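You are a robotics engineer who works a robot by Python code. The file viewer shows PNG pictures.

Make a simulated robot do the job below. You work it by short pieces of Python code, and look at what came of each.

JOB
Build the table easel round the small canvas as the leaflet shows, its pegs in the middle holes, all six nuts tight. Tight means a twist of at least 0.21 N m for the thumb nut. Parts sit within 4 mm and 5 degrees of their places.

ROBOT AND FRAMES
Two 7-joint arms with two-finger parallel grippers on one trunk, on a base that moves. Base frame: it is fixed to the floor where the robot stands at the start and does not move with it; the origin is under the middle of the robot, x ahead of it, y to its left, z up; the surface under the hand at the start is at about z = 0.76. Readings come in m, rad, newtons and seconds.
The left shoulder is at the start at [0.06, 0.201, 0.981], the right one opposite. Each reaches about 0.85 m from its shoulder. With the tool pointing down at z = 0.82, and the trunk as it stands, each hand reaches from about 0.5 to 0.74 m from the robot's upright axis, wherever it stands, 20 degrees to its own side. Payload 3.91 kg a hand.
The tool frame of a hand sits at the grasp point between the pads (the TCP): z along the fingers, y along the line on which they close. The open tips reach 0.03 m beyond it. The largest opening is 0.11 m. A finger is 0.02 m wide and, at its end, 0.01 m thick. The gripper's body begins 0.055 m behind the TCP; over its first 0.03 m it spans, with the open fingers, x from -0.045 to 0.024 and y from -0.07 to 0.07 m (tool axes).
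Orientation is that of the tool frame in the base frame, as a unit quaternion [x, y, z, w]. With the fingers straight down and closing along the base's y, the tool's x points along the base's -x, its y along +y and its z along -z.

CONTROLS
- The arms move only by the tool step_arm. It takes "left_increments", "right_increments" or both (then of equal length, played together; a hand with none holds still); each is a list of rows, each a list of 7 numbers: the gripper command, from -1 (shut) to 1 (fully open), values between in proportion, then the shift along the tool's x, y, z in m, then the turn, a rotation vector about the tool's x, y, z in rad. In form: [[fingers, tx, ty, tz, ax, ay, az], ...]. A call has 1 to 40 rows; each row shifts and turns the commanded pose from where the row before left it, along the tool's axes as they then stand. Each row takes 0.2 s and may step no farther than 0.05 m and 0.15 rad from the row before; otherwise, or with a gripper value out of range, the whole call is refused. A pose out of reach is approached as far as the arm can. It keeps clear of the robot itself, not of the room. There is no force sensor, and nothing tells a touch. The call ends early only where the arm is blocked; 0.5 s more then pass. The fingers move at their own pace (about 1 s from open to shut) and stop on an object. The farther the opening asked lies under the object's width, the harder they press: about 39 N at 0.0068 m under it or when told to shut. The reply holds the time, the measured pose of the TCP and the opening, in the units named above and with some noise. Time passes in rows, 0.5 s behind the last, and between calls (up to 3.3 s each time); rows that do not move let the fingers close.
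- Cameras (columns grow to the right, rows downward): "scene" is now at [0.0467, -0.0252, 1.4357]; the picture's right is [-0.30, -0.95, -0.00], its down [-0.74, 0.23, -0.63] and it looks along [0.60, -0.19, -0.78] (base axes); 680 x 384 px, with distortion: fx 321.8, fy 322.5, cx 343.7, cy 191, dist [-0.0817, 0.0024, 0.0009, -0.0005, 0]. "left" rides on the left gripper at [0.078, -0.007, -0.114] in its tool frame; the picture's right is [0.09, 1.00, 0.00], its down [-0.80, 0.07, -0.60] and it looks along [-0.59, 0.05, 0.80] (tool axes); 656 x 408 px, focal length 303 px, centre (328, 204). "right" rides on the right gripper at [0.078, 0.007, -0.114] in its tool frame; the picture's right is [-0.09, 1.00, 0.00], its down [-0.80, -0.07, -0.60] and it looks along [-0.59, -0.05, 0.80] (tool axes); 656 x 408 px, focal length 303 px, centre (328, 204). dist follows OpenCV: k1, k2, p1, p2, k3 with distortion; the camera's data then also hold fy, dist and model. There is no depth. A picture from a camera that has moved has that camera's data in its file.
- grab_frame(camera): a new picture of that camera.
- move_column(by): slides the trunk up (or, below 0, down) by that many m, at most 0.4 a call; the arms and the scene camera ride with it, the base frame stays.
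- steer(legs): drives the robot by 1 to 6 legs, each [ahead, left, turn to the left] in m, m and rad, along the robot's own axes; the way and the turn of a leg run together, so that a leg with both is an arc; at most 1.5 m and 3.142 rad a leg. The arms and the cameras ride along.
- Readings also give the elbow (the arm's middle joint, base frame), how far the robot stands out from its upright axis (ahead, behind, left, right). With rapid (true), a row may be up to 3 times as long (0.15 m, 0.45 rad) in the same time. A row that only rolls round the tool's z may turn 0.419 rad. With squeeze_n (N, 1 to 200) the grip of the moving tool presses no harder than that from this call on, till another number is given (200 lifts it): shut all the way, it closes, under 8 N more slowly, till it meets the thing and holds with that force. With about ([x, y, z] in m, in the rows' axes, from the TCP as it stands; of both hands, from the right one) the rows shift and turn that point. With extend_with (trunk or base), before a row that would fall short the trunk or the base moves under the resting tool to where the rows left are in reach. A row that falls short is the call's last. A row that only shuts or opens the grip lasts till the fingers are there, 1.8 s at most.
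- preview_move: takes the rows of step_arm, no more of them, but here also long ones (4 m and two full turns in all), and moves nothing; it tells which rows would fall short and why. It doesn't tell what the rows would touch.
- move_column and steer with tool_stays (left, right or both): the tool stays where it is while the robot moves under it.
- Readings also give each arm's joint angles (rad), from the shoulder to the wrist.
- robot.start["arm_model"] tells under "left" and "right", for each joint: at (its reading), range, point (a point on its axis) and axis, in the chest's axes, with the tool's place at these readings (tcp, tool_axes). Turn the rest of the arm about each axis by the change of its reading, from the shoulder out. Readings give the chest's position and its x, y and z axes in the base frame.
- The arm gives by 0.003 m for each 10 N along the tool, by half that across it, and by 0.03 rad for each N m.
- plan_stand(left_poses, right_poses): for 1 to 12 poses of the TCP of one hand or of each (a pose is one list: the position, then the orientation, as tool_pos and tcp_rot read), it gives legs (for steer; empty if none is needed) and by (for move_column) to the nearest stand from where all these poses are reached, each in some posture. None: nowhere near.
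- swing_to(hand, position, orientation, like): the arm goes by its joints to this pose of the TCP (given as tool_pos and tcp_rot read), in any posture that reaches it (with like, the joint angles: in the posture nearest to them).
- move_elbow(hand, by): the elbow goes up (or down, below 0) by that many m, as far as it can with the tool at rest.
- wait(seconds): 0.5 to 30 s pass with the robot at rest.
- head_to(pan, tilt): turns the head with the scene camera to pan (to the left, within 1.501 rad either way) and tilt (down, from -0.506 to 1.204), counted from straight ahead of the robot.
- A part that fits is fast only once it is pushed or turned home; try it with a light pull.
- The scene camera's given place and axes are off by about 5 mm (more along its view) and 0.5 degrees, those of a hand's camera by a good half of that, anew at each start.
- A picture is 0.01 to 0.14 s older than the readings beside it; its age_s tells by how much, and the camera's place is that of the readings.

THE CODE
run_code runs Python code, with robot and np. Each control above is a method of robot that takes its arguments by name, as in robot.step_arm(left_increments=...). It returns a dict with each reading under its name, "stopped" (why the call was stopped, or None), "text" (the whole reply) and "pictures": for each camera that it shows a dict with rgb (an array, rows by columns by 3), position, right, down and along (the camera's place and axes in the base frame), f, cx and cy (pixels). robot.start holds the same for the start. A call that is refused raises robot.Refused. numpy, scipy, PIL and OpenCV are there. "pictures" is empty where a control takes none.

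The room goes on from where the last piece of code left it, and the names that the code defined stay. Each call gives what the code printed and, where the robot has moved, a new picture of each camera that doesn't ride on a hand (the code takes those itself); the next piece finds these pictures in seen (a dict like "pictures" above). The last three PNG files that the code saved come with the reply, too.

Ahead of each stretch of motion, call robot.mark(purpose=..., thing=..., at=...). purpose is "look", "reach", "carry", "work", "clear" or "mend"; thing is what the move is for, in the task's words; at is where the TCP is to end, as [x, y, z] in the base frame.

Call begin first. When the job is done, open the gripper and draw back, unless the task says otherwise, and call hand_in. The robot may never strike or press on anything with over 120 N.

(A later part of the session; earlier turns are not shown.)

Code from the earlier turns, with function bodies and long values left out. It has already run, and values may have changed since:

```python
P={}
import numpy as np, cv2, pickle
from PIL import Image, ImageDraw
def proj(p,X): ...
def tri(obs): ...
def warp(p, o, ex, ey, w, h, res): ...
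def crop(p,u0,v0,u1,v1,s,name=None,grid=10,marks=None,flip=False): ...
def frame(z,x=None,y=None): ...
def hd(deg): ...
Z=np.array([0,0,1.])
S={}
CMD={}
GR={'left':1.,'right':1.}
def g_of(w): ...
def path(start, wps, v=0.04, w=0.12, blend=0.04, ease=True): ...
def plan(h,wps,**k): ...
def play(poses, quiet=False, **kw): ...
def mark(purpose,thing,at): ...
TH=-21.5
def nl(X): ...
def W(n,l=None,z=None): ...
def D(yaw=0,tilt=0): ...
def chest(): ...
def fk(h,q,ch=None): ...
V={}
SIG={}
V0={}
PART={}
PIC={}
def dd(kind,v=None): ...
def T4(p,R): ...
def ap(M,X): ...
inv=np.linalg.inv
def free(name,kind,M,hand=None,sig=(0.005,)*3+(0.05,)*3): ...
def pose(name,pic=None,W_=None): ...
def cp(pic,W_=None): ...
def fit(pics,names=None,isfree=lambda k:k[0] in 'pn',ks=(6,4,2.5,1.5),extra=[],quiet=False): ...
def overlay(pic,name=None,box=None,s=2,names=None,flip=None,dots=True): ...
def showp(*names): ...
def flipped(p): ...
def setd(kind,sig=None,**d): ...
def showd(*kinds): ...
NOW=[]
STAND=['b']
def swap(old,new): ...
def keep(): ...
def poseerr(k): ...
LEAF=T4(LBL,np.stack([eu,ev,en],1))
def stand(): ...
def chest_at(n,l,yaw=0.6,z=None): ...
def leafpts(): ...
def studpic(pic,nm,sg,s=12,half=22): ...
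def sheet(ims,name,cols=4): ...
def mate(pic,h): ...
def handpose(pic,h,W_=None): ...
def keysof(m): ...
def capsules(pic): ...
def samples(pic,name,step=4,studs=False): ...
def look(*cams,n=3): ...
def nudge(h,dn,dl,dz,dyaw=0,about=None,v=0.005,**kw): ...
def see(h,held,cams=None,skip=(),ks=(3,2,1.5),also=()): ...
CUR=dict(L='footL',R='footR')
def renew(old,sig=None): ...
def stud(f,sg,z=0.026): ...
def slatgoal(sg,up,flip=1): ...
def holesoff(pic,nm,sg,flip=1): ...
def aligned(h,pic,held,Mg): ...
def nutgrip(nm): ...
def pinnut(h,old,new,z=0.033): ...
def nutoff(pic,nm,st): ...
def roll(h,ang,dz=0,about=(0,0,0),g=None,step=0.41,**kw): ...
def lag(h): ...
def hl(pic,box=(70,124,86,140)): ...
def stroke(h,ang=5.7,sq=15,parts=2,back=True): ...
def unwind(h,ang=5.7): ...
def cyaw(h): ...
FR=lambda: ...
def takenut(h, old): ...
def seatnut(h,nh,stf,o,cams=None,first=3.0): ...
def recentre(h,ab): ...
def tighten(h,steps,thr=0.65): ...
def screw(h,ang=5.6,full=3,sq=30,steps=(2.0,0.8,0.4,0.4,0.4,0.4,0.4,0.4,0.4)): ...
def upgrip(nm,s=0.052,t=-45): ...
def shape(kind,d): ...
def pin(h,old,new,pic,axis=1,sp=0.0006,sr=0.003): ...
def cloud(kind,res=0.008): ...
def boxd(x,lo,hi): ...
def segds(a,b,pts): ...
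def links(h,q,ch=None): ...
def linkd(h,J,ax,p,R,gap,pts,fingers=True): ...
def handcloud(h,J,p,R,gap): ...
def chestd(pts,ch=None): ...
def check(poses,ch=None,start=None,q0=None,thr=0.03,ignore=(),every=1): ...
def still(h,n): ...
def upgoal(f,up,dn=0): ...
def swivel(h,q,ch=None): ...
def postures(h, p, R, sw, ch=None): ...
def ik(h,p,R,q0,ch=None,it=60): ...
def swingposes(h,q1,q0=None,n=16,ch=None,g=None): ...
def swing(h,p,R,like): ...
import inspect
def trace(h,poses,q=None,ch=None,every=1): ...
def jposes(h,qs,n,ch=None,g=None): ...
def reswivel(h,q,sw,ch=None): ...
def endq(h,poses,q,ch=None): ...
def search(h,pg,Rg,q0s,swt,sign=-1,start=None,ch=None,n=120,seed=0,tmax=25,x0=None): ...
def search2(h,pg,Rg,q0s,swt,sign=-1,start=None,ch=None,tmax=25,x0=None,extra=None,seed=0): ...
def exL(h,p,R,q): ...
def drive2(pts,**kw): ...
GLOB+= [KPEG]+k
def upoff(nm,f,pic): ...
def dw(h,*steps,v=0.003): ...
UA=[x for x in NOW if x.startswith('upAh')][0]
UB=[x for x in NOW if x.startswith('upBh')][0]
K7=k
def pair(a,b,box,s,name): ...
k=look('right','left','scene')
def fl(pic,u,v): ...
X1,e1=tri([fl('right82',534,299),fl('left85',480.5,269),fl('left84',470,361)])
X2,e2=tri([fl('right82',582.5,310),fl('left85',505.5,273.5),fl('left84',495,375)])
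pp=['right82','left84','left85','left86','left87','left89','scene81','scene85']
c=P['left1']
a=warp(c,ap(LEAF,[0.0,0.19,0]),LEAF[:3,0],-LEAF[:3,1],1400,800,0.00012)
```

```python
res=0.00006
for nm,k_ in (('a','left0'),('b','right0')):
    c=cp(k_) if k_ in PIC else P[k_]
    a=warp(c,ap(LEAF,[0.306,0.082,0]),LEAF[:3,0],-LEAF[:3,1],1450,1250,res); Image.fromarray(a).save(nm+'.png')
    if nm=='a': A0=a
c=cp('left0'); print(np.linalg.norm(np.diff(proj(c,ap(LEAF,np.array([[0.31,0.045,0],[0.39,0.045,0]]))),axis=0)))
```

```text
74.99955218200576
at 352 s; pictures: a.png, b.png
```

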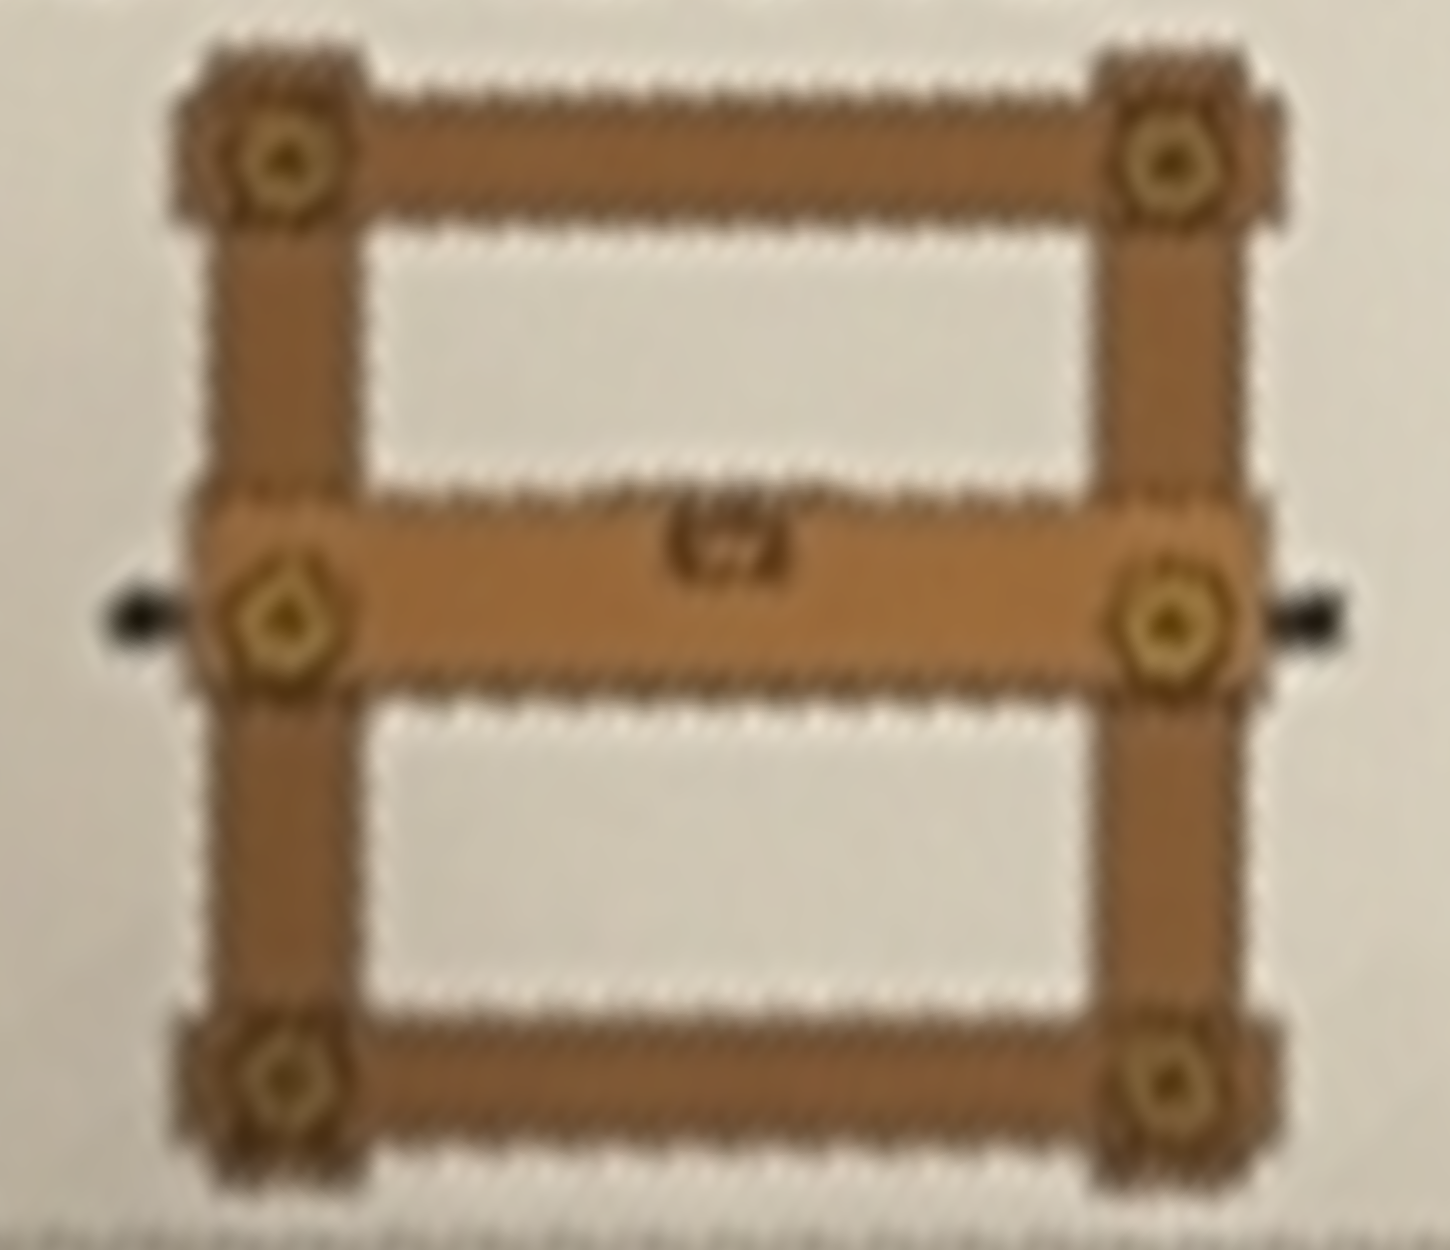

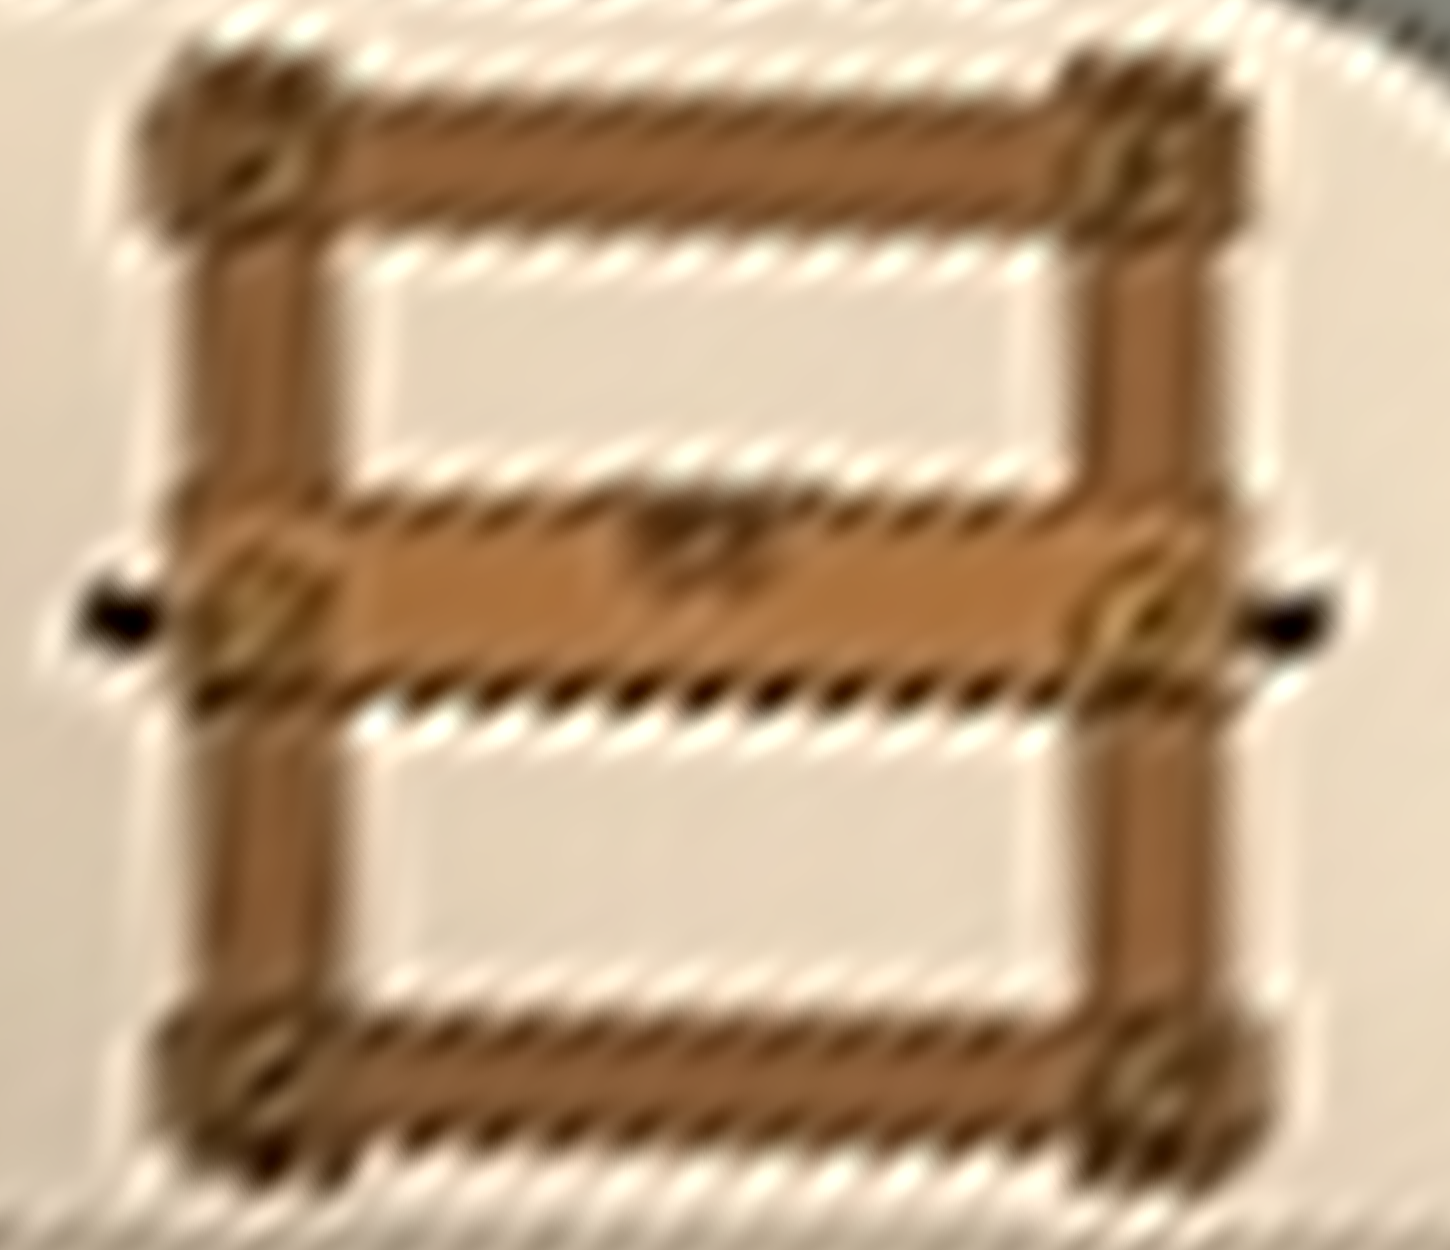

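```python
V['d:peg'][:]=[0.0064,0.0125,0.0026,0.048]; V0['d:peg']=V['d:peg'].copy()
# uprights now belong to the frame
for a,nm,new in (('UR',UA,'upR'),('UL',UB,'upL')):
    free(new,'upright',upgoal(a[1],0),sig=[0.0003,0.0006,0.0006,0.02,0.02,0.02]); swap(nm,new); CUR[a]=new
def hole(a,out=0.0):
    s=1 if a=='UL' else -1; d=dd('upright'); M=pose(CUR[a]); return ap(M,[d['h0'],s*(d['w']/2+out),d['a']/2]),-s*M[:3,1]
def pegR(axis,zdir,side):
    # tool frame with z=zdir; the shaft (axis) lies on the side*x side
    return frame(zdir,x=side*np.array(axis))
def pick(nm,hdg,beta,side,dep=0.022):
    c=ap(pose(nm),[0,0,0.0063]); z=hd(hdg+TH)*np.sin(np.radians(beta))-Z*np.cos(np.radians(beta)); return c-z*dep,pegR(-Z,z,side)
def ins(a,beta,phi,side,out=0.015,dep=0.022):
    c,ax=hole(a,out+0.0063); b=np.radians(beta); f=np.radians(phi); z=ax*np.cos(b)+np.sin(b)*(W(1,0,0)*np.sin(f)-Z*np.cos(f)); return c-z*dep,pegR(ax,z,side)
CH=chest_at(0.25,-0.19,1.0)
def opts(h,p,R,sws,ch=CH,gap=0.04,ignore=()):
    st={nm:ap(pose(nm),cloud(PART[nm]['kind'])) for nm in NOW if not PART[nm].get('hand') and nm not in ignore}; st['leaflet']=leafpts()
    for sw in sws:
        for q in postures(h,p,R,sw,ch):
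            t,T,J,ax=fk(h,q,ch); w=sorted((round(float(d.min())*1000),k+'-'+nm) for nm,pts in st.items() for k,d in linkd(h,J,ax,p,R,gap,pts).items() if k!='finger')[:2]
            print('   sw',sw,q.round(2),'elbow',nl(J[3]).round(2),w,'chest %.3f'%chestd(handcloud(h,J,p,R,gap)[:75],ch).min())
for side in(-1,1):
    print('SIDE',side)
    for hdg in (20,45): print(' right pick',hdg); opts('right',*pick('pegN',hdg,50,side),(-20,-50))
    for phi in (0,35): print(' right ins',phi); opts('right',*ins('UR',50,phi,side,0.05),(-20,-50))
    for hdg in (-55,-75): print(' left pick',hdg); opts('left',*pick('pegN',hdg,55,side),(0,30))
    for phi in (0,30): print(' left ins',phi); opts('left',*ins('UL',55,phi,side,0.05),(0,30))
```

```text
SIDE -1
 right pick 20
   sw -20 [ 0.72  0.93  0.07  1.68 -1.31 -0.46 -2.9 ] elbow [ 0.52 -0.62  1.26] [(22, 'fore-upR'), (23, 'wrist-upR')] chest 0.304
   sw -20 [0.72 0.93 0.07 1.68 1.84 0.46 0.25] elbow [ 0.52 -0.62  1.26] [(22, 'fore-upR'), (23, 'wrist-upR')] chest 0.304
   sw -50 [ 1.14  1.07  0.67  1.68  2.09  0.07 -0.35] elbow [ 0.44 -0.7   1.19] [(26, 'wrist-upR'), (34, 'fore-upR')] chest 0.304
   sw -50 [ 1.14  1.07  0.67  1.68 -1.05 -0.07  2.79] elbow [ 0.44 -0.7   1.19] [(26, 'wrist-upR'), (34, 'fore-upR')] chest 0.304
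 right pick 45
   sw -20 [0.77 1.   0.09 1.39 0.91 0.71 0.83] elbow [ 0.52 -0.63  1.24] [(49, 'body-footR_34'), (56, 'body-slatF_35')] chest 0.349
   sw -20 [ 0.77  1.    0.09  1.39 -2.23 -0.71 -2.31] elbow [ 0.52 -0.63  1.24] [(49, 'body-footR_34'), (56, 'body-slatF_35')] chest 0.349
   sw -50 [1.11 1.12 0.67 1.39 0.09 0.54 1.35] elbow [ 0.45 -0.69  1.18] [(49, 'body-footR_34'), (56, 'body-slatF_35')] chest 0.349
 right ins 0
   sw -20 [ 1.1   0.78  0.21  1.54  0.07  1.11 -2.54] elbow [ 0.42 -0.67  1.29] [(70, 'body-upR'), (106, 'wrist-upR')] chest 0.249
   sw -50 [ 1.5   0.96  0.86  1.54 -0.46  1.19 -2.13] elbow [ 0.34 -0.71  1.22] [(70, 'body-upR'), (106, 'wrist-upR')] chest 0.249
 right ins 35
   sw -20 [ 1.39  0.78  0.3   1.72 -2.65 -0.93 -0.24] elbow [ 0.36 -0.69  1.28] [(70, 'body-upR'), (113, 'body-footR_34')] chest 0.239
   sw -20 [1.39 0.78 0.3  1.72 0.5  0.93 2.9 ] elbow [ 0.36 -0.69  1.28] [(70, 'body-upR'), (113, 'body-footR_34')] chest 0.239
   sw -50 [ 1.79  1.    0.92  1.72 -0.16  0.86 -2.86] elbow [ 0.26 -0.71  1.21] [(70, 'body-upR'), (113, 'body-footR_34')] chest 0.239
 left pick -55
   sw 0 [-0.8   1.74 -0.24  0.78 -1.06 -0.15 -2.18] elbow [ 0.54 -0.23  1.16] [(-9, 'fore-upL'), (43, 'body-footR_34')] chest 0.297
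   sw 0 [-0.8   1.74 -0.24  0.78  2.08  0.15  0.97] elbow [ 0.54 -0.23  1.16] [(-9, 'fore-upL'), (43, 'body-footR_34')] chest 0.297
   sw 30 [-0.61  1.74  0.22  0.78  0.73 -0.07  1.83] elbow [ 0.58 -0.18  1.15] [(21, 'fore-upL'), (43, 'body-footR_34')] chest 0.297
   sw 30 [-0.61  1.74  0.22  0.78 -2.43  0.07 -1.3 ] elbow [ 0.58 -0.18  1.15] [(21, 'fore-upL'), (43, 'body-footR_34')] chest 0.297
 left pick -75
   sw 0 [-0.68  1.81 -0.27  0.56  1.31  0.51  1.48] elbow [ 0.56 -0.2   1.13] [(36, 'fore-upL'), (58, 'body-slatF_35')] chest 0.328
   sw 0 [-0.68  1.81 -0.27  0.56 -1.83 -0.51 -1.66] elbow [ 0.56 -0.2   1.13] [(36, 'fore-upL'), (58, 'body-slatF_35')] chest 0.328
   sw 30 [-0.54  1.8   0.2   0.56  0.63  0.39  1.68] elbow [ 0.59 -0.17  1.12] [(58, 'body-slatF_35'), (61, 'fore-upL')] chest 0.328
   sw 30 [-0.54  1.8   0.2   0.56 -2.51 -0.39 -1.46] elbow [ 0.59 -0.17  1.12] [(58, 'body-slatF_35'), (61, 'fore-upL')] chest 0.328
 left ins 0
   sw 0 [-0.73  1.08 -0.34  2.08  1.83  0.54 -2.82] elbow [ 0.53 -0.11  1.35] [(49, 'cam-leaflet'), (54, 'wrist-leaflet')] chest 0.073
   sw 0 [-0.73  1.08 -0.34  2.08 -1.31 -0.54  0.32] elbow [ 0.53 -0.11  1.35] [(49, 'cam-leaflet'), (54, 'wrist-leaflet')] chest 0.073
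   sw 30 [-0.24  1.05  0.2   2.08 -0.83 -0.1  -0.41] elbow [0.59 0.01 1.31] [(45, 'wrist-leaflet'), (49, 'cam-leaflet')] chest 0.073
   sw 30 [-0.24  1.05  0.2   2.08  2.31  0.1   2.73] elbow [0.59 0.01 1.31] [(45, 'wrist-leaflet'), (49, 'cam-leaflet')] chest 0.073
 left ins 30
   sw 0 [-0.86  1.2  -0.28  2.3  -0.21 -0.89 -0.82] elbow [ 0.51 -0.17  1.33] [(51, 'cam-leaflet'), (63, 'body-upL')] chest 0.010
   sw 30 [-0.37  1.18  0.17  2.3   0.05 -0.85 -1.46] elbow [ 0.6  -0.04  1.29] [(51, 'cam-leaflet'), (63, 'body-upL')] chest 0.010
SIDE 1
 right pick 20
   sw -20 [ 0.72  0.93  0.07  1.68  1.84  0.46 -2.9 ] elbow [ 0.52 -0.62  1.26] [(22, 'fore-upR'), (23, 'wrist-upR')] chest 0.306
   sw -20 [ 0.72  0.93  0.07  1.68 -1.31 -0.46  0.25] elbow [ 0.52 -0.62  1.26] [(22, 'fore-upR'), (23, 'wrist-upR')] chest 0.306
   sw -50 [ 1.14  1.07  0.67  1.68 -1.05 -0.07 -0.35] elbow [ 0.44 -0.7   1.19] [(26, 'wrist-upR'), (34, 'fore-upR')] chest 0.306
   sw -50 [1.14 1.07 0.67 1.68 2.09 0.07 2.79] elbow [ 0.44 -0.7   1.19] [(26, 'wrist-upR'), (34, 'fore-upR')] chest 0.306
 right pick 45
   sw -20 [ 0.77  1.    0.09  1.39  0.91  0.71 -2.31] elbow [ 0.52 -0.63  1.24] [(63, 'body-footR_34'), (66, 'body-pegN')] chest 0.351
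   sw -20 [ 0.77  1.    0.09  1.39 -2.23 -0.71  0.83] elbow [ 0.52 -0.63  1.24] [(63, 'body-footR_34'), (66, 'body-pegN')] chest 0.351
   sw -50 [ 1.11  1.12  0.67  1.39  0.09  0.54 -1.79] elbow [ 0.45 -0.69  1.18] [(63, 'body-footR_34'), (66, 'body-pegN')] chest 0.351
 right ins 0
   sw -20 [1.1  0.78 0.21 1.54 0.07 1.11 0.61] elbow [ 0.42 -0.67  1.29] [(57, 'cam-upR'), (85, 'body-upR')] chest 0.249
   sw -50 [ 1.5   0.96  0.86  1.54 -0.46  1.19  1.01] elbow [ 0.34 -0.71  1.22] [(57, 'cam-upR'), (85, 'body-upR')] chest 0.249
   sw -50 [ 1.5   0.96  0.86  1.54  2.68 -1.19 -2.13] elbow [ 0.34 -0.71  1.22] [(57, 'cam-upR'), (85, 'body-upR')] chest 0.249
 right ins 35
   sw -20 [ 1.39  0.77  0.3   1.72  0.5   0.93 -0.24] elbow [ 0.36 -0.69  1.28] [(85, 'body-upR'), (88, 'cam-upR')] chest 0.237
   sw -20 [ 1.39  0.77  0.3   1.72 -2.65 -0.93  2.9 ] elbow [ 0.36 -0.69  1.28] [(85, 'body-upR'), (88, 'cam-upR')] chest 0.237
   sw -50 [ 1.79  1.    0.92  1.72 -0.16  0.86  0.28] elbow [ 0.26 -0.71  1.21] [(85, 'body-upR'), (88, 'cam-upR')] chest 0.237
 left pick -55
   sw 0 [-0.8   1.74 -0.24  0.78  2.08  0.15 -2.18] elbow [ 0.54 -0.23  1.16] [(-9, 'fore-upL'), (28, 'cam-slatF_35')] chest 0.298
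   sw 0 [-0.8   1.74 -0.24  0.78 -1.06 -0.15  0.97] elbow [ 0.54 -0.23  1.16] [(-9, 'fore-upL'), (28, 'cam-slatF_35')] chest 0.298
   sw 30 [-0.61  1.74  0.22  0.78  0.72 -0.07 -1.3 ] elbow [ 0.58 -0.18  1.15] [(21, 'fore-upL'), (28, 'cam-slatF_35')] chest 0.298
 left pick -75
   sw 0 [-0.68  1.81 -0.27  0.56  1.31  0.51 -1.66] elbow [ 0.56 -0.2   1.13] [(36, 'fore-upL'), (54, 'cam-slatF_35')] chest 0.332
   sw 0 [-0.68  1.81 -0.27  0.56 -1.83 -0.51  1.48] elbow [ 0.56 -0.2   1.13] [(36, 'fore-upL'), (54, 'cam-slatF_35')] chest 0.332
   sw 30 [-0.54  1.8   0.2   0.56  0.63  0.39 -1.46] elbow [ 0.59 -0.17  1.12] [(54, 'cam-slatF_35'), (58, 'cam-bar')] chest 0.332
   sw 30 [-0.54  1.8   0.2   0.56 -2.51 -0.39  1.68] elbow [ 0.59 -0.17  1.12] [(54, 'cam-slatF_35'), (58, 'cam-bar')] chest 0.332
 left ins 0
   sw 0 [-0.73  1.08 -0.34  2.08  1.83  0.54  0.32] elbow [ 0.53 -0.11  1.35] [(42, 'cam-upL'), (54, 'wrist-leaflet')] chest 0.073
   sw 0 [-0.73  1.08 -0.34  2.08 -1.31 -0.54 -2.82] elbow [ 0.53 -0.11  1.35] [(42, 'cam-upL'), (54, 'wrist-leaflet')] chest 0.073
   sw 30 [-0.24  1.05  0.2   2.08 -0.83 -0.1   2.73] elbow [0.59 0.01 1.31] [(42, 'cam-upL'), (45, 'wrist-leaflet')] chest 0.073
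   sw 30 [-0.24  1.05  0.2   2.08  2.32  0.1  -0.41] elbow [0.59 0.01 1.31] [(42, 'cam-upL'), (45, 'wrist-leaflet')] chest 0.073
 left ins 30
   sw 0 [-0.87  1.2  -0.28  2.3  -0.21 -0.89  2.33] elbow [ 0.51 -0.17  1.33] [(70, 'cam-upL'), (79, 'body-upL')] chest 0.014
   sw 30 [-0.37  1.18  0.17  2.3   0.05 -0.85  1.68] elbow [ 0.6  -0.04  1.29] [(70, 'cam-upL'), (79, 'body-upL')] chest 0.014
at 352 s; pictures: none, as the robot has not moved
```

```python
CH=chest_at(0.096,-0.49,1.0)
for hdg in (25,35): print(' right pick',hdg); opts('right',*pick('pegN',hdg,52,1,0.02),(-10,-30),CH)
for phi in (35,60): print(' right ins',phi); opts('right',*ins('UR',52,phi,1,0.05,0.02),(-10,-30),CH)
for hdg in (-20,): print(' left pick',hdg); opts('left',*pick('pegF',hdg,55,1,0.02),(-15,0,15),CH,ignore=('pegN',))
for phi in (35,60): print(' left ins',phi); opts('left',*ins('UL',55,phi,1,0.05,0.02),(0,30),CH)
print(swivel('left',S['left_q']),swivel('right',S['right_q']))
```

```text
right pick 25
   sw -10 [-0.1   1.31 -0.19  1.26  2.52  0.31 -2.9 ] elbow [ 0.48 -0.68  1.23] [(36, 'wrist-upR'), (47, 'fore-upR')] chest 0.367
   sw -10 [-0.1   1.31 -0.19  1.26 -0.62 -0.31  0.24] elbow [ 0.48 -0.68  1.23] [(36, 'wrist-upR'), (47, 'fore-upR')] chest 0.367
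   sw -30 [ 0.1   1.31  0.15  1.26 -0.14 -0.22 -0.54] elbow [ 0.48 -0.74  1.2 ] [(40, 'wrist-upR'), (53, 'fore-upR')] chest 0.367
 right pick 35
   sw -10 [-0.05  1.32 -0.19  1.19  1.92  0.36 -2.46] elbow [ 0.49 -0.7   1.22] [(57, 'body-footR_34'), (64, 'body-pegN')] chest 0.385
   sw -10 [-0.05  1.32 -0.19  1.2  -1.22 -0.36  0.68] elbow [ 0.49 -0.7   1.22] [(57, 'body-footR_34'), (64, 'body-pegN')] chest 0.385
   sw -30 [ 0.15  1.31  0.16  1.19  1.88  0.17 -2.71] elbow [ 0.48 -0.76  1.2 ] [(57, 'body-footR_34'), (64, 'body-pegN')] chest 0.385
   sw -30 [ 0.15  1.31  0.16  1.2  -1.26 -0.17  0.43] elbow [ 0.48 -0.76  1.2 ] [(57, 'body-footR_34'), (64, 'body-pegN')] chest 0.385
 right ins 35
   sw -10 [ 0.13  0.94 -0.22  1.99  1.87  0.67 -0.75] elbow [ 0.43 -0.79  1.31] [(81, 'body-upR'), (83, 'cam-upR')] chest 0.201
   sw -10 [ 0.13  0.94 -0.22  2.   -1.27 -0.67  2.39] elbow [ 0.43 -0.79  1.31] [(81, 'body-upR'), (83, 'cam-upR')] chest 0.201
   sw -30 [ 0.48  0.93  0.2   1.99  1.85  0.38 -0.92] elbow [ 0.4  -0.87  1.28] [(81, 'body-upR'), (83, 'cam-upR')] chest 0.201
   sw -30 [ 0.48  0.93  0.2   1.99 -1.29 -0.38  2.22] elbow [ 0.4  -0.87  1.28] [(81, 'body-upR'), (83, 'cam-upR')] chest 0.201
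 right ins 60
   sw -10 [ 0.23  1.1  -0.21  2.06  2.19  1.11 -1.43] elbow [ 0.45 -0.8   1.25] [(84, 'body-upR'), (85, 'body-slatN_36')] chest 0.149
   sw -10 [ 0.23  1.1  -0.21  2.07 -0.95 -1.11  1.71] elbow [ 0.45 -0.8   1.25] [(84, 'body-upR'), (85, 'body-slatN_36')] chest 0.149
   sw -30 [ 0.55  1.09  0.14  2.06  2.15  0.85 -1.64] elbow [ 0.42 -0.89  1.23] [(84, 'body-upR'), (85, 'body-slatN_36')] chest 0.149
   sw -30 [ 0.55  1.09  0.14  2.07 -0.99 -0.85  1.5 ] elbow [ 0.42 -0.89  1.23] [(84, 'body-upR'), (85, 'body-slatN_36')] chest 0.149
 left pick -20
   sw -15 [-0.48  1.61 -0.56  0.9   2.66  0.19 -2.42] elbow [ 0.45 -0.43  1.17] [(26, 'cam-slatF_35'), (27, 'fore-upR')] chest 0.374
   sw -15 [-0.48  1.61 -0.56  0.9  -0.48 -0.19  0.72] elbow [ 0.45 -0.43  1.17] [(26, 'cam-slatF_35'), (27, 'fore-upR')] chest 0.374
   sw 0 [-0.38  1.57 -0.33  0.9  -0.04 -0.15  0.03] elbow [ 0.47 -0.4   1.18] [(26, 'cam-slatF_35'), (29, 'cam-footR_34')] chest 0.374
   sw 15 [-0.28  1.54 -0.09  0.9   0.43 -0.18 -0.68] elbow [ 0.48 -0.36  1.17] [(17, 'fore-upL'), (26, 'cam-slatF_35')] chest 0.374
   sw 15 [-0.28  1.54 -0.09  0.9  -2.71  0.18  2.46] elbow [ 0.48 -0.36  1.17] [(17, 'fore-upL'), (26, 'cam-slatF_35')] chest 0.374
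 left ins 35
   sw 0 [ 0.15  0.91 -0.41  1.92  1.65  0.8  -0.59] elbow [ 0.41 -0.17  1.31] [(78, 'body-upL'), (78, 'cam-upL')] chest 0.233
   sw 0 [ 0.15  0.91 -0.41  1.92 -1.49 -0.8   2.56] elbow [ 0.41 -0.17  1.31] [(78, 'body-upL'), (78, 'cam-upL')] chest 0.233
   sw 30 [ 0.68  0.88  0.25  1.92  1.31  0.36 -0.51] elbow [ 0.35 -0.06  1.28] [(78, 'body-upL'), (78, 'cam-upL')] chest 0.233
   sw 30 [ 0.68  0.88  0.25  1.92 -1.83 -0.36  2.63] elbow [ 0.35 -0.06  1.28] [(78, 'body-upL'), (78, 'cam-upL')] chest 0.233
 left ins 60
   sw 0 [ 0.3   1.05 -0.36  1.99  2.    1.16 -1.27] elbow [ 0.43 -0.14  1.26] [(82, 'body-upL'), (83, 'body-slatN_36')] chest 0.185
   sw 0 [ 0.3   1.05 -0.36  1.99 -1.14 -1.16  1.87] elbow [ 0.43 -0.14  1.26] [(82, 'body-upL'), (83, 'body-slatN_36')] chest 0.185
   sw 30 [ 0.79  1.01  0.21  1.99  1.85  0.73 -1.46] elbow [ 0.35 -0.03  1.23] [(82, 'body-upL'), (83, 'body-slatN_36')] chest 0.185
   sw 30 [ 0.79  1.01  0.21  1.99 -1.29 -0.73  1.68] elbow [ 0.35 -0.03  1.23] [(82, 'body-upL'), (83, 'body-slatN_36')] chest 0.185
9.957562568040402 -16.48989154693682
at 352 s; pictures: none, as the robot has not moved
```

```python
g45=g_of(0.045); g30=g_of(0.032)
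bk={h:plan(h,[(CMD[h][0]+W(-0.043,0,0.036),None,g45)],v=0.02) for h in('left','right')}
for h in bk: bk[h]=[(p,R,g45) for p,R,g in bk[h]]
qb=check(bk)
sh=W(0.0,-0.103,0); c0,C0=chest(); CH=(c0+sh,C0)
st={h:(bk[h][-1][0]+sh,bk[h][-1][1]) for h in bk}
def pth(st,g0,wps,**k):
    o=[]; p,R,g=st[0],st[1],g0
    for w_ in wps:
        w_=list(w_)+[None]*(3-len(w_)); p=p if w_[0] is None else w_[0]; R=R if w_[1] is None else w_[1]; g=g if w_[2] is None else w_[2]; o.append((p,R,g))
    return path((st[0],st[1],g0),o,**k)
BR,BL=52,55
pkR=pick('pegN',32,BR,1,0.02); pkL=pick('pegF',-20,BL,1,0.02)
def back(pr,d,up=0): return (pr[0]-pr[1].apply(Z)*d+Z*up,pr[1])
wRp=[(W(0.69,-0.65,0.90),D(20,BR),g30),back(pkR,0.03,0.003)]
wLp=[(W(0.60,-0.447,0.90),D(-15,BL),g30),(W(0.68,-0.476,0.90),pkL[1])]
aR=pth(st['right'],g45,wRp,v=0.035); aL=pth(st['left'],g45,wLp,v=0.03)
q1=check({'right':aR,'left':aL},ch=CH,start=st,q0=qb,thr=0.04); print(swivel('left',q1['left'],CH),swivel('right',q1['right'],CH))
st2={'right':aR[-1][:2],'left':aL[-1][:2]}
q2=check({'right':pth(st2['right'],g30,[pkR],v=0.01)},ch=CH,start=st2,q0=q1,thr=0.04)
st3={'right':(W(0.6,-0.7,0.9),pkR[1]),'left':st2['left']}
q3=check({'left':pth(st2['left'],g30,[back(pkL,0.03,0.003),pkL],v=0.02)},ch=CH,start=st3,q0=q1,thr=0.04,ignore=('pegN',)); print(swivel('left',q3['left'],CH))
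```

```text
rows 5 ik err 0.0001 {'left': ([-0.64, 1.3, -0.11, 2.2, 0.65, -1.28, -0.06], [0.41, -0.32, 1.28]), 'right': ([-0.06, 1.07, -0.11, 2.39, 0.17, -1.28, -0.25], [0.45, -0.61, 1.29])}
   l.finger-upL 11@0; r.finger-upR 11@1; r.body-upR 29@0
rows 10 ik err 0.0001 {'right': ([0.2, 1.22, 0.22, 1.34, -0.7, -0.16, -0.15], [0.47, -0.78, 1.22]), 'left': ([-0.42, 1.15, -0.22, 1.76, 0.09, -0.6, -0.2], [0.43, -0.35, 1.31])}
   r.finger-pegN 19@9; l.body-upR 21@4; l.wrist-upL 24@6; l.body-upL 25@4; arms 38@9; l.fore-upL 40@6
8.083797680838664 -33.069526425393384
rows 8 ik err 0.0002 {'right': ([0.2, 1.32, 0.26, 1.2, -0.73, -0.11, -0.16], [0.48, -0.77, 1.19])}
   r.finger-pegN 10@7; r.finger-holder 20@7; r.finger-pegF 20@7
rows 11 ik err 0.0001 {'left': ([-0.36, 1.57, -0.26, 0.87, 0.15, -0.14, -0.22], [0.47, -0.39, 1.17])}
   l.finger-pegF 10@9; l.wrist-upL 19@1; l.finger-holder 20@10; l.wrist-upR 21@5; l.body-upR 23@0; l.cam-slatF_35 26@10; l.fore-upL 28@4; l.cam-footR_34 29@10; l.body-upL 31@0; l.fore-upR 39@5
3.842489119874754
at 352 s; pictures: none, as the robot has not moved
```

```python
mark('clear','uprights',bk['right'][-1][0])
rel0={h:[(CMD[h][0]+W(-0.001,0,0.003),CMD[h][1],GR[h]),(CMD[h][0]+W(-0.001,0,0.005),CMD[h][1],GR[h])]+[(CMD[h][0]+W(-0.001,0,0.005),CMD[h][1],g45)]*4 for h in bk}
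play({h:rel0[h]+pth(rel0[h][-1],g45,[bk[h][-1]],v=0.02) for h in bk})
k=see('right',None,cams=('right','left','scene'),skip=('clamp','mast'),also=('upL','upR'),ks=(5,3,2,1.5))
def lean(a):
    M=pose(CUR[a]); print(a,'foot',nl(ap(M,[0,0,0.0109])),'top',nl(ap(M,[0.2915,0,0.0109])),'lean deg',np.degrees(nl(M[:3,0])[:2]).round(2),'yaw',np.degrees(np.arctan2(-nl(M[:3,1])[0],nl(M[:3,1])[1])).round(2))
lean('UL'); lean('UR')
overlay(k[0],'a.png',s=2); overlay(k[1],'b.png',s=2); overlay(k[2],'c.png',box=(300,120,520,320),s=5)
```

```text
left pos [ 0.3565 -0.5089  0.8781] err mm [-0.2 -1.  -0.4] rot err deg [-0.19 -0.25  0.26] gap 0.0449 q [-0.65  1.3  -0.1   2.21  0.66 -1.3  -0.05] t 354.9
right pos [ 0.2843 -0.6944  0.8859] err mm [-0.4 -0.5  2.1] rot err deg [ 0.07  0.32 -0.  ] gap 0.0448 q [-0.07  1.05 -0.11  2.4   0.18 -1.27 -0.25] t 354.9
right90 910 med|r| 0.15; left90 1055 med|r| 0.15; scene90 178 med|r| 0.14; 
right90 | -cam [-1.74 -0.15 -0.1 ] [0.05 0.06 0.08] | -read [-1.04 -0.32 -1.39] [ 0.08 -0.11 -0.01] | -cmd [-1.25 -0.97  0.73] [ 0.03  0.22 -0.01] sd [0.15 0.13 0.26]
UL foot [ 0.583  -0.341   0.7799] top [ 0.582  -0.3414  1.0714] lean deg [-0.19 -0.09] yaw 0.08
UR foot [ 0.5822 -0.5412  0.7799] top [ 0.5819 -0.5414  1.0714] lean deg [-0.05 -0.04] yaw 0.69
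at 355 s; pictures: scene, a.png, b.png, c.png
```

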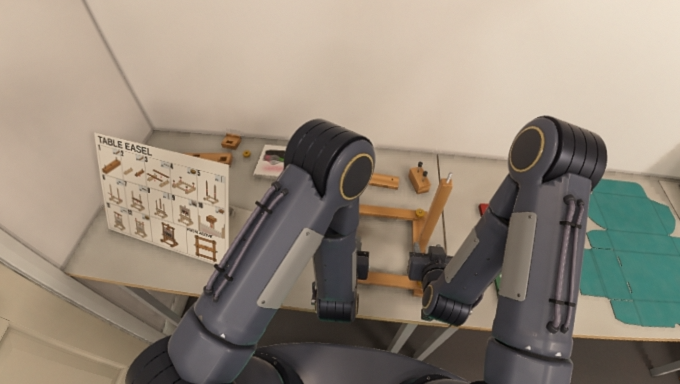

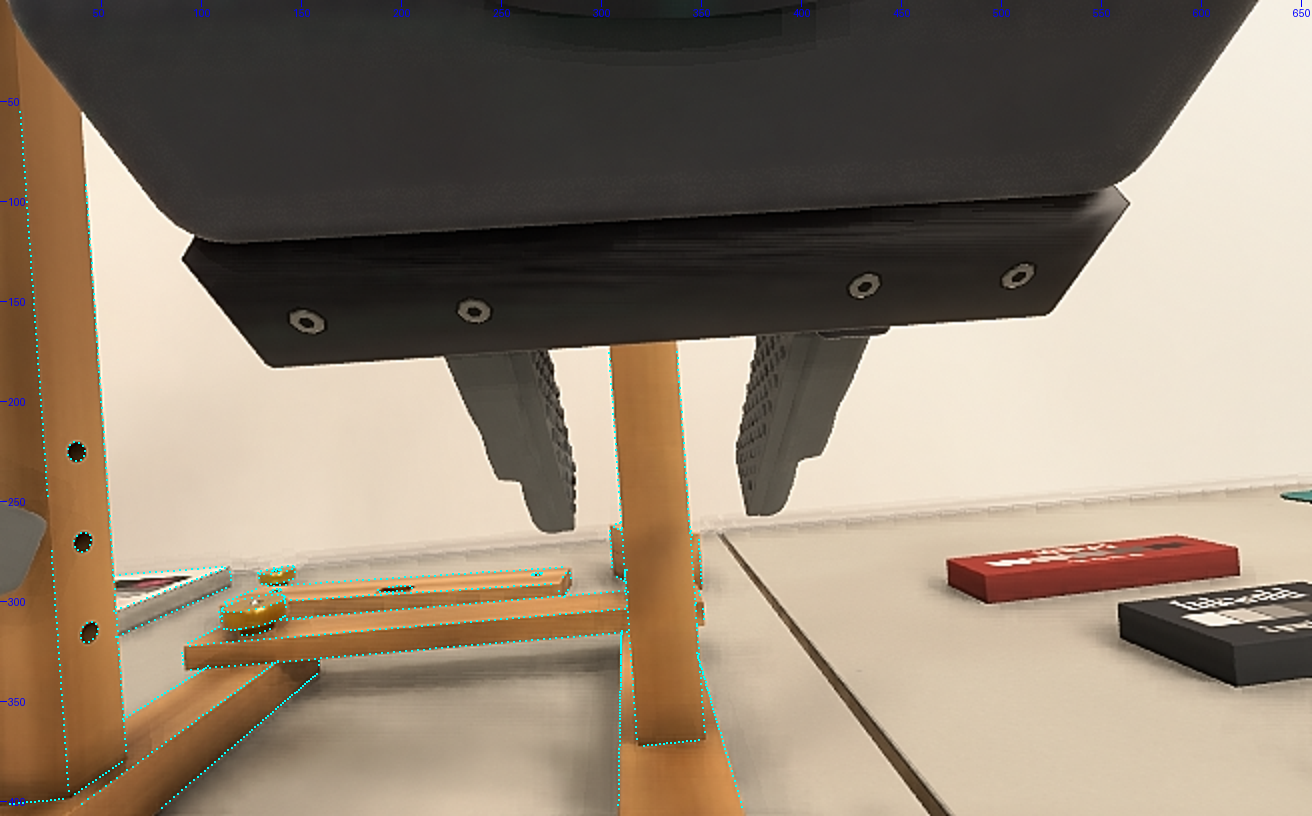

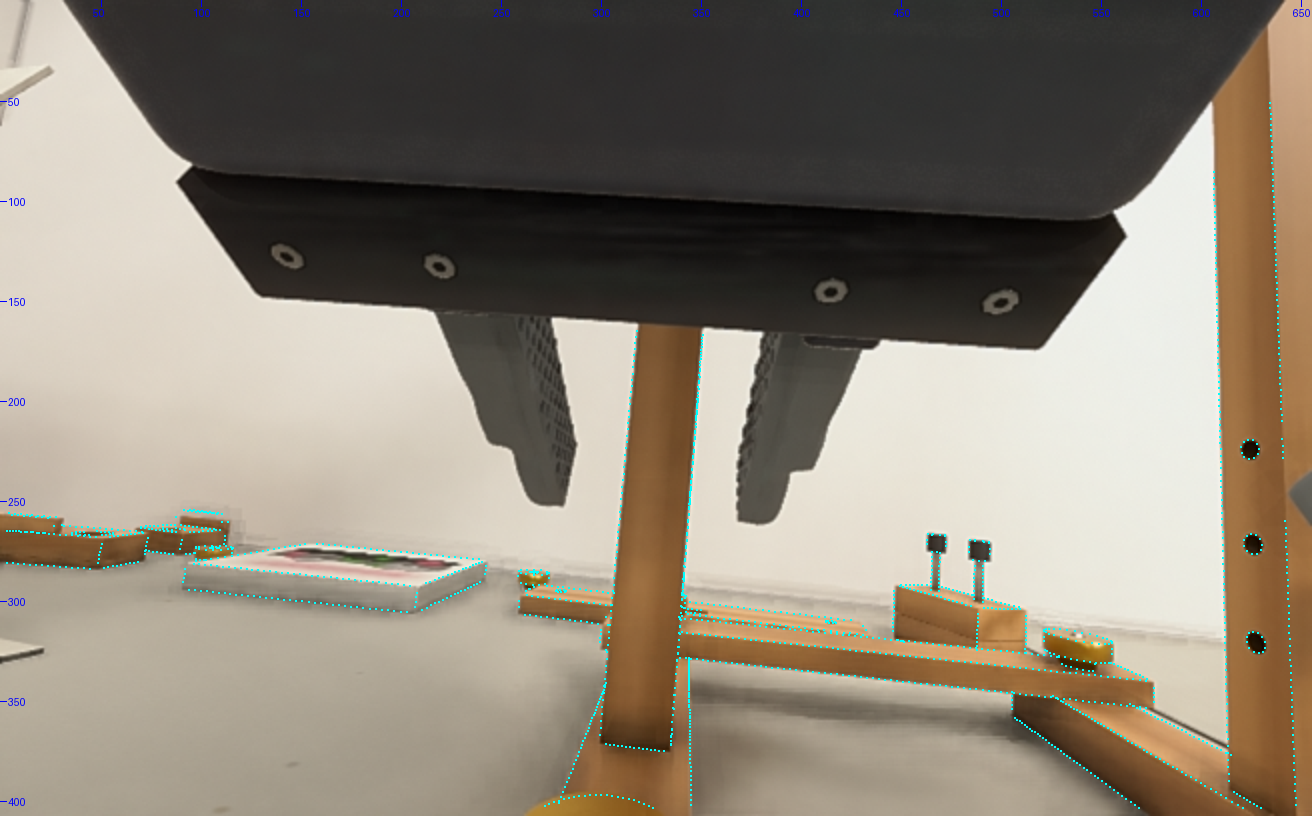

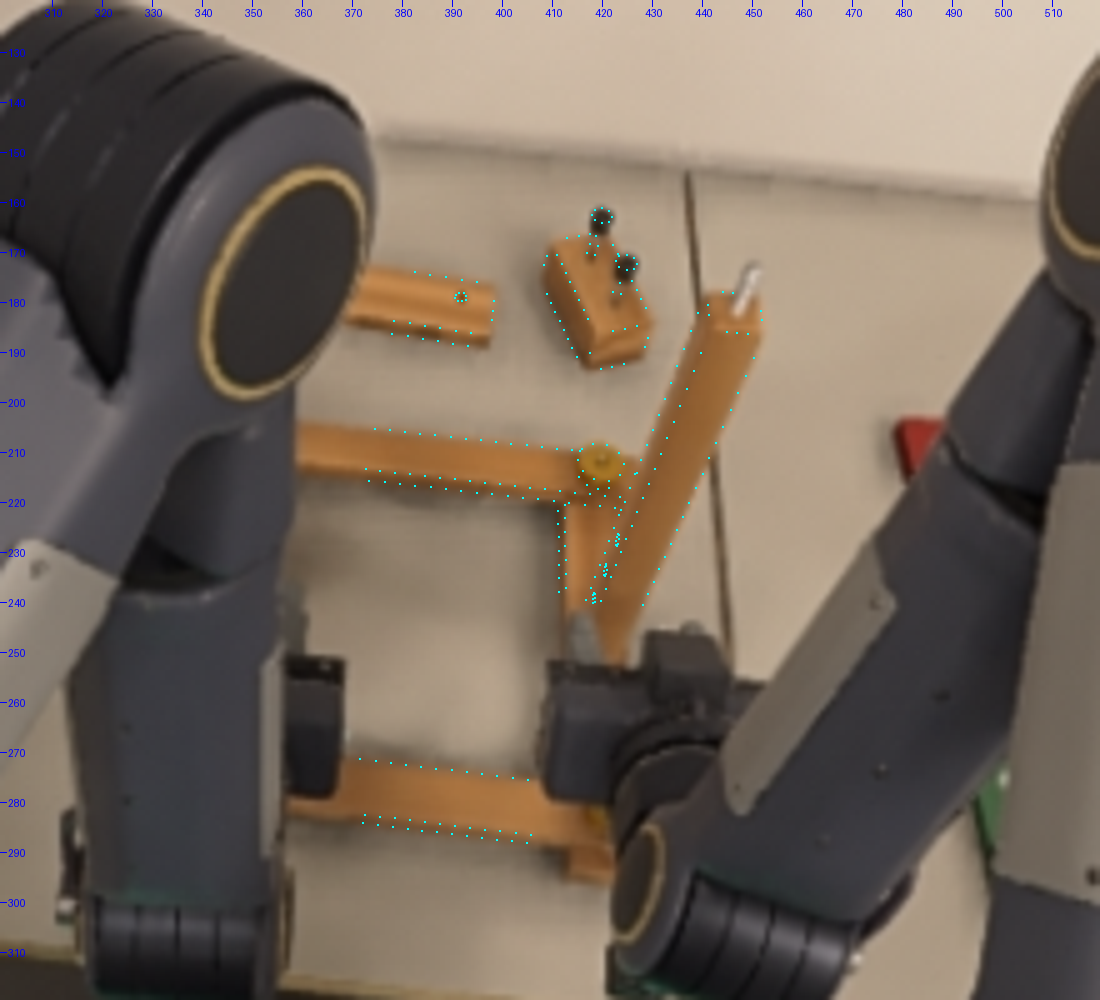

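```python
GLOB+=k; keep()
mark('reach','pegs',back(pkR,0.03,0.003)[0])
(n0,l0),_=stand()
drive2([(n0,l0-0.101)])
k=look('left','right','scene'); fit(k,names=[x for x in NOW if x not in('clamp','mast')],isfree=lambda q:q[0]=='n' or q=='s:'+STAND[0],ks=(4,3,2,1.5)); poseerr(k[0]); poseerr(k[1]); print(V['s:'+STAND[0]]*1000)
wLp=[(W(0.60,-0.444,0.90),D(-12,BL),g30),(W(0.68,-0.472,0.90),D(-18,BL))]
aR=plan('right',wRp,v=0.035); aL=plan('left',wLp,v=0.03)
q1=check({'right':aR,'left':aL},thr=0.04); print(swivel('left',q1['left']),swivel('right',q1['right']))
overlay(k[0],'a.png',s=2)
```

```text
stand [ 0.0934 -0.4832] 1.019060685426016 z 1.1301 L [ 0.5187 -0.444   0.8778] R [ 0.5204 -0.6438  0.8845] t 356.4
left91 1134 med|r| 0.19; right91 802 med|r| 0.17; scene91 168 med|r| 0.18; 
left91 | -cam [-1.95 -2.07 -2.59] [ 0.09  0.06 -0.07] | -read [-2.82 -0.05 -0.54] [ 0.01 -0.05  0.02] | -cmd [-2.82 -0.05 -0.54] [ 0.01 -0.05  0.02] sd [0.24 0.35 0.33]
right91 | -cam [-2.22  0.07 -0.09] [-0.09  0.04  0.  ] | -read [-2.69 -0.08 -0.16] [ 0.08 -0.1  -0.07] | -cmd [-2.69 -0.08 -0.16] [ 0.08 -0.1  -0.07] sd [0.28 0.35 0.38]
[-0.9717  0.0214 -0.136   0.1015 -0.07   -0.5437]
rows 10 ik err 0.0001 {'right': ([0.2, 1.21, 0.22, 1.35, -0.7, -0.16, -0.16], [0.47, -0.78, 1.22]), 'left': ([-0.43, 1.14, -0.21, 1.77, 0.15, -0.61, -0.23], [0.43, -0.35, 1.31])}
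   r.finger-pegN 19@9; l.body-upR 24@5; l.wrist-upL 26@6; l.body-upL 26@4; r.body-upR 40@2
8.116878963667853 -33.15413545716114
at 356 s; pictures: scene, a.png
```

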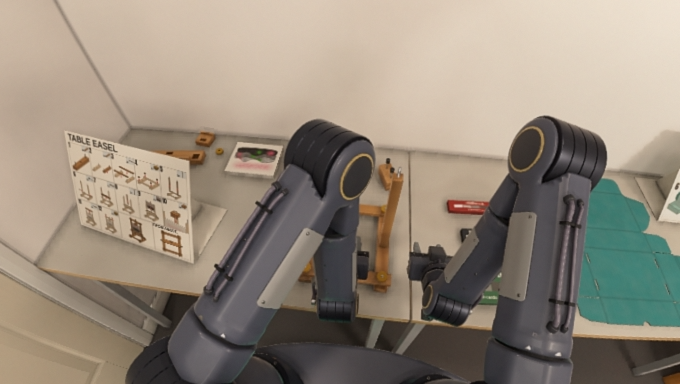

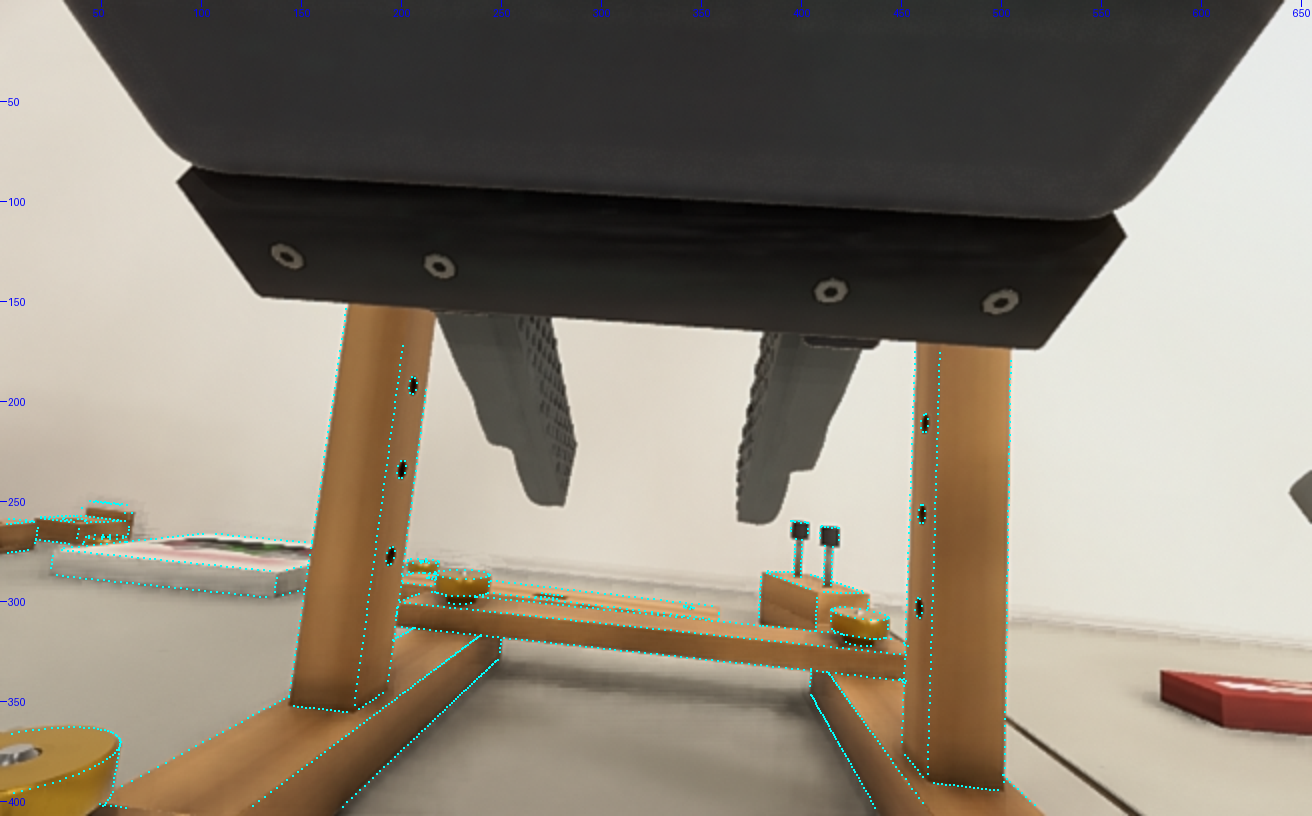

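```python
GLOB+=k
play({'right':aR,'left':aL}); print(swivel('left',S['left_q']))
k=see('right',None,cams=('right','left','scene'),skip=('clamp','mast'),also=('pegN','pegF'),ks=(4,3,2,1.5)); poseerr(k[1])
showp('pegN','pegF')
def headin(h,nm,pic):
    M=inv(handpose(pic,h))@pose(nm,pic); print(nm,'head in',h,(ap(M,[0,0,0.0063])*1000).round(2),'axis',M[:3,2].round(3),'beta %.2f'%np.degrees(np.arctan2(-M[0,2],-M[2,2]))); return ap(M,[0,0,0.0063])
headin('right','pegN',k[0])
overlay(k[0],'a.png',s=2); overlay(k[1],'b.png',s=2)
```

```text
right pos [ 0.5163 -0.8194  0.8668] err mm [-1.1 -0.1  0.7] rot err deg [-0.06  0.1  -0.19] gap 0.0325 q [ 0.19  1.2   0.2   1.36 -0.67 -0.17 -0.16] t 358.9
left pos [ 0.4588 -0.6869  0.8983] err mm [-0.9  1.5 -1.7] rot err deg [-0.05  0.26  0.03] gap 0.0318 q [-0.44  1.14 -0.21  1.78  0.14 -0.62 -0.22] t 358.9
8.223344581204831
right92 575 med|r| 0.18; left92 741 med|r| 0.20; scene92 147 med|r| 0.24; 
right92 | -cam [-0.73  0.47 -0.18] [0.06 0.06 0.03] | -read [-1.19 -0.14 -1.14] [ 0.05  0.05 -0.03] | -cmd [-2.15 -0.62 -0.42] [-0.04  0.12 -0.22] sd [0.07 0.08 0.19]
left92 | -cam [-1.13 -0.05 -0.67] [ 0.02 -0.07 -0.  ] | -read [-2.05 -0.94 -0.03] [-0.03 -0.16 -0.03] | -cmd [-3.42  0.11 -1.73] [-0.18  0.06  0.  ] sd [0.08 0.1  0.13]
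pegN [ 0.8145 -0.5517  0.8258] ypr [21.5  -0.34 -0.71] sd [ 0.2  0.1  0.2  6.3 13.1  0. ]
pegF [ 0.8521 -0.5375  0.8262] ypr [21.5  -1.1  -0.22] sd [ 0.3  0.1  0.2  6.8 14.7  0. ]
pegN head in right [ 0.97  0.02 53.07] axis [-0.784  0.014 -0.62 ] beta 51.67
at 359 s; pictures: scene, a.png, b.png
```

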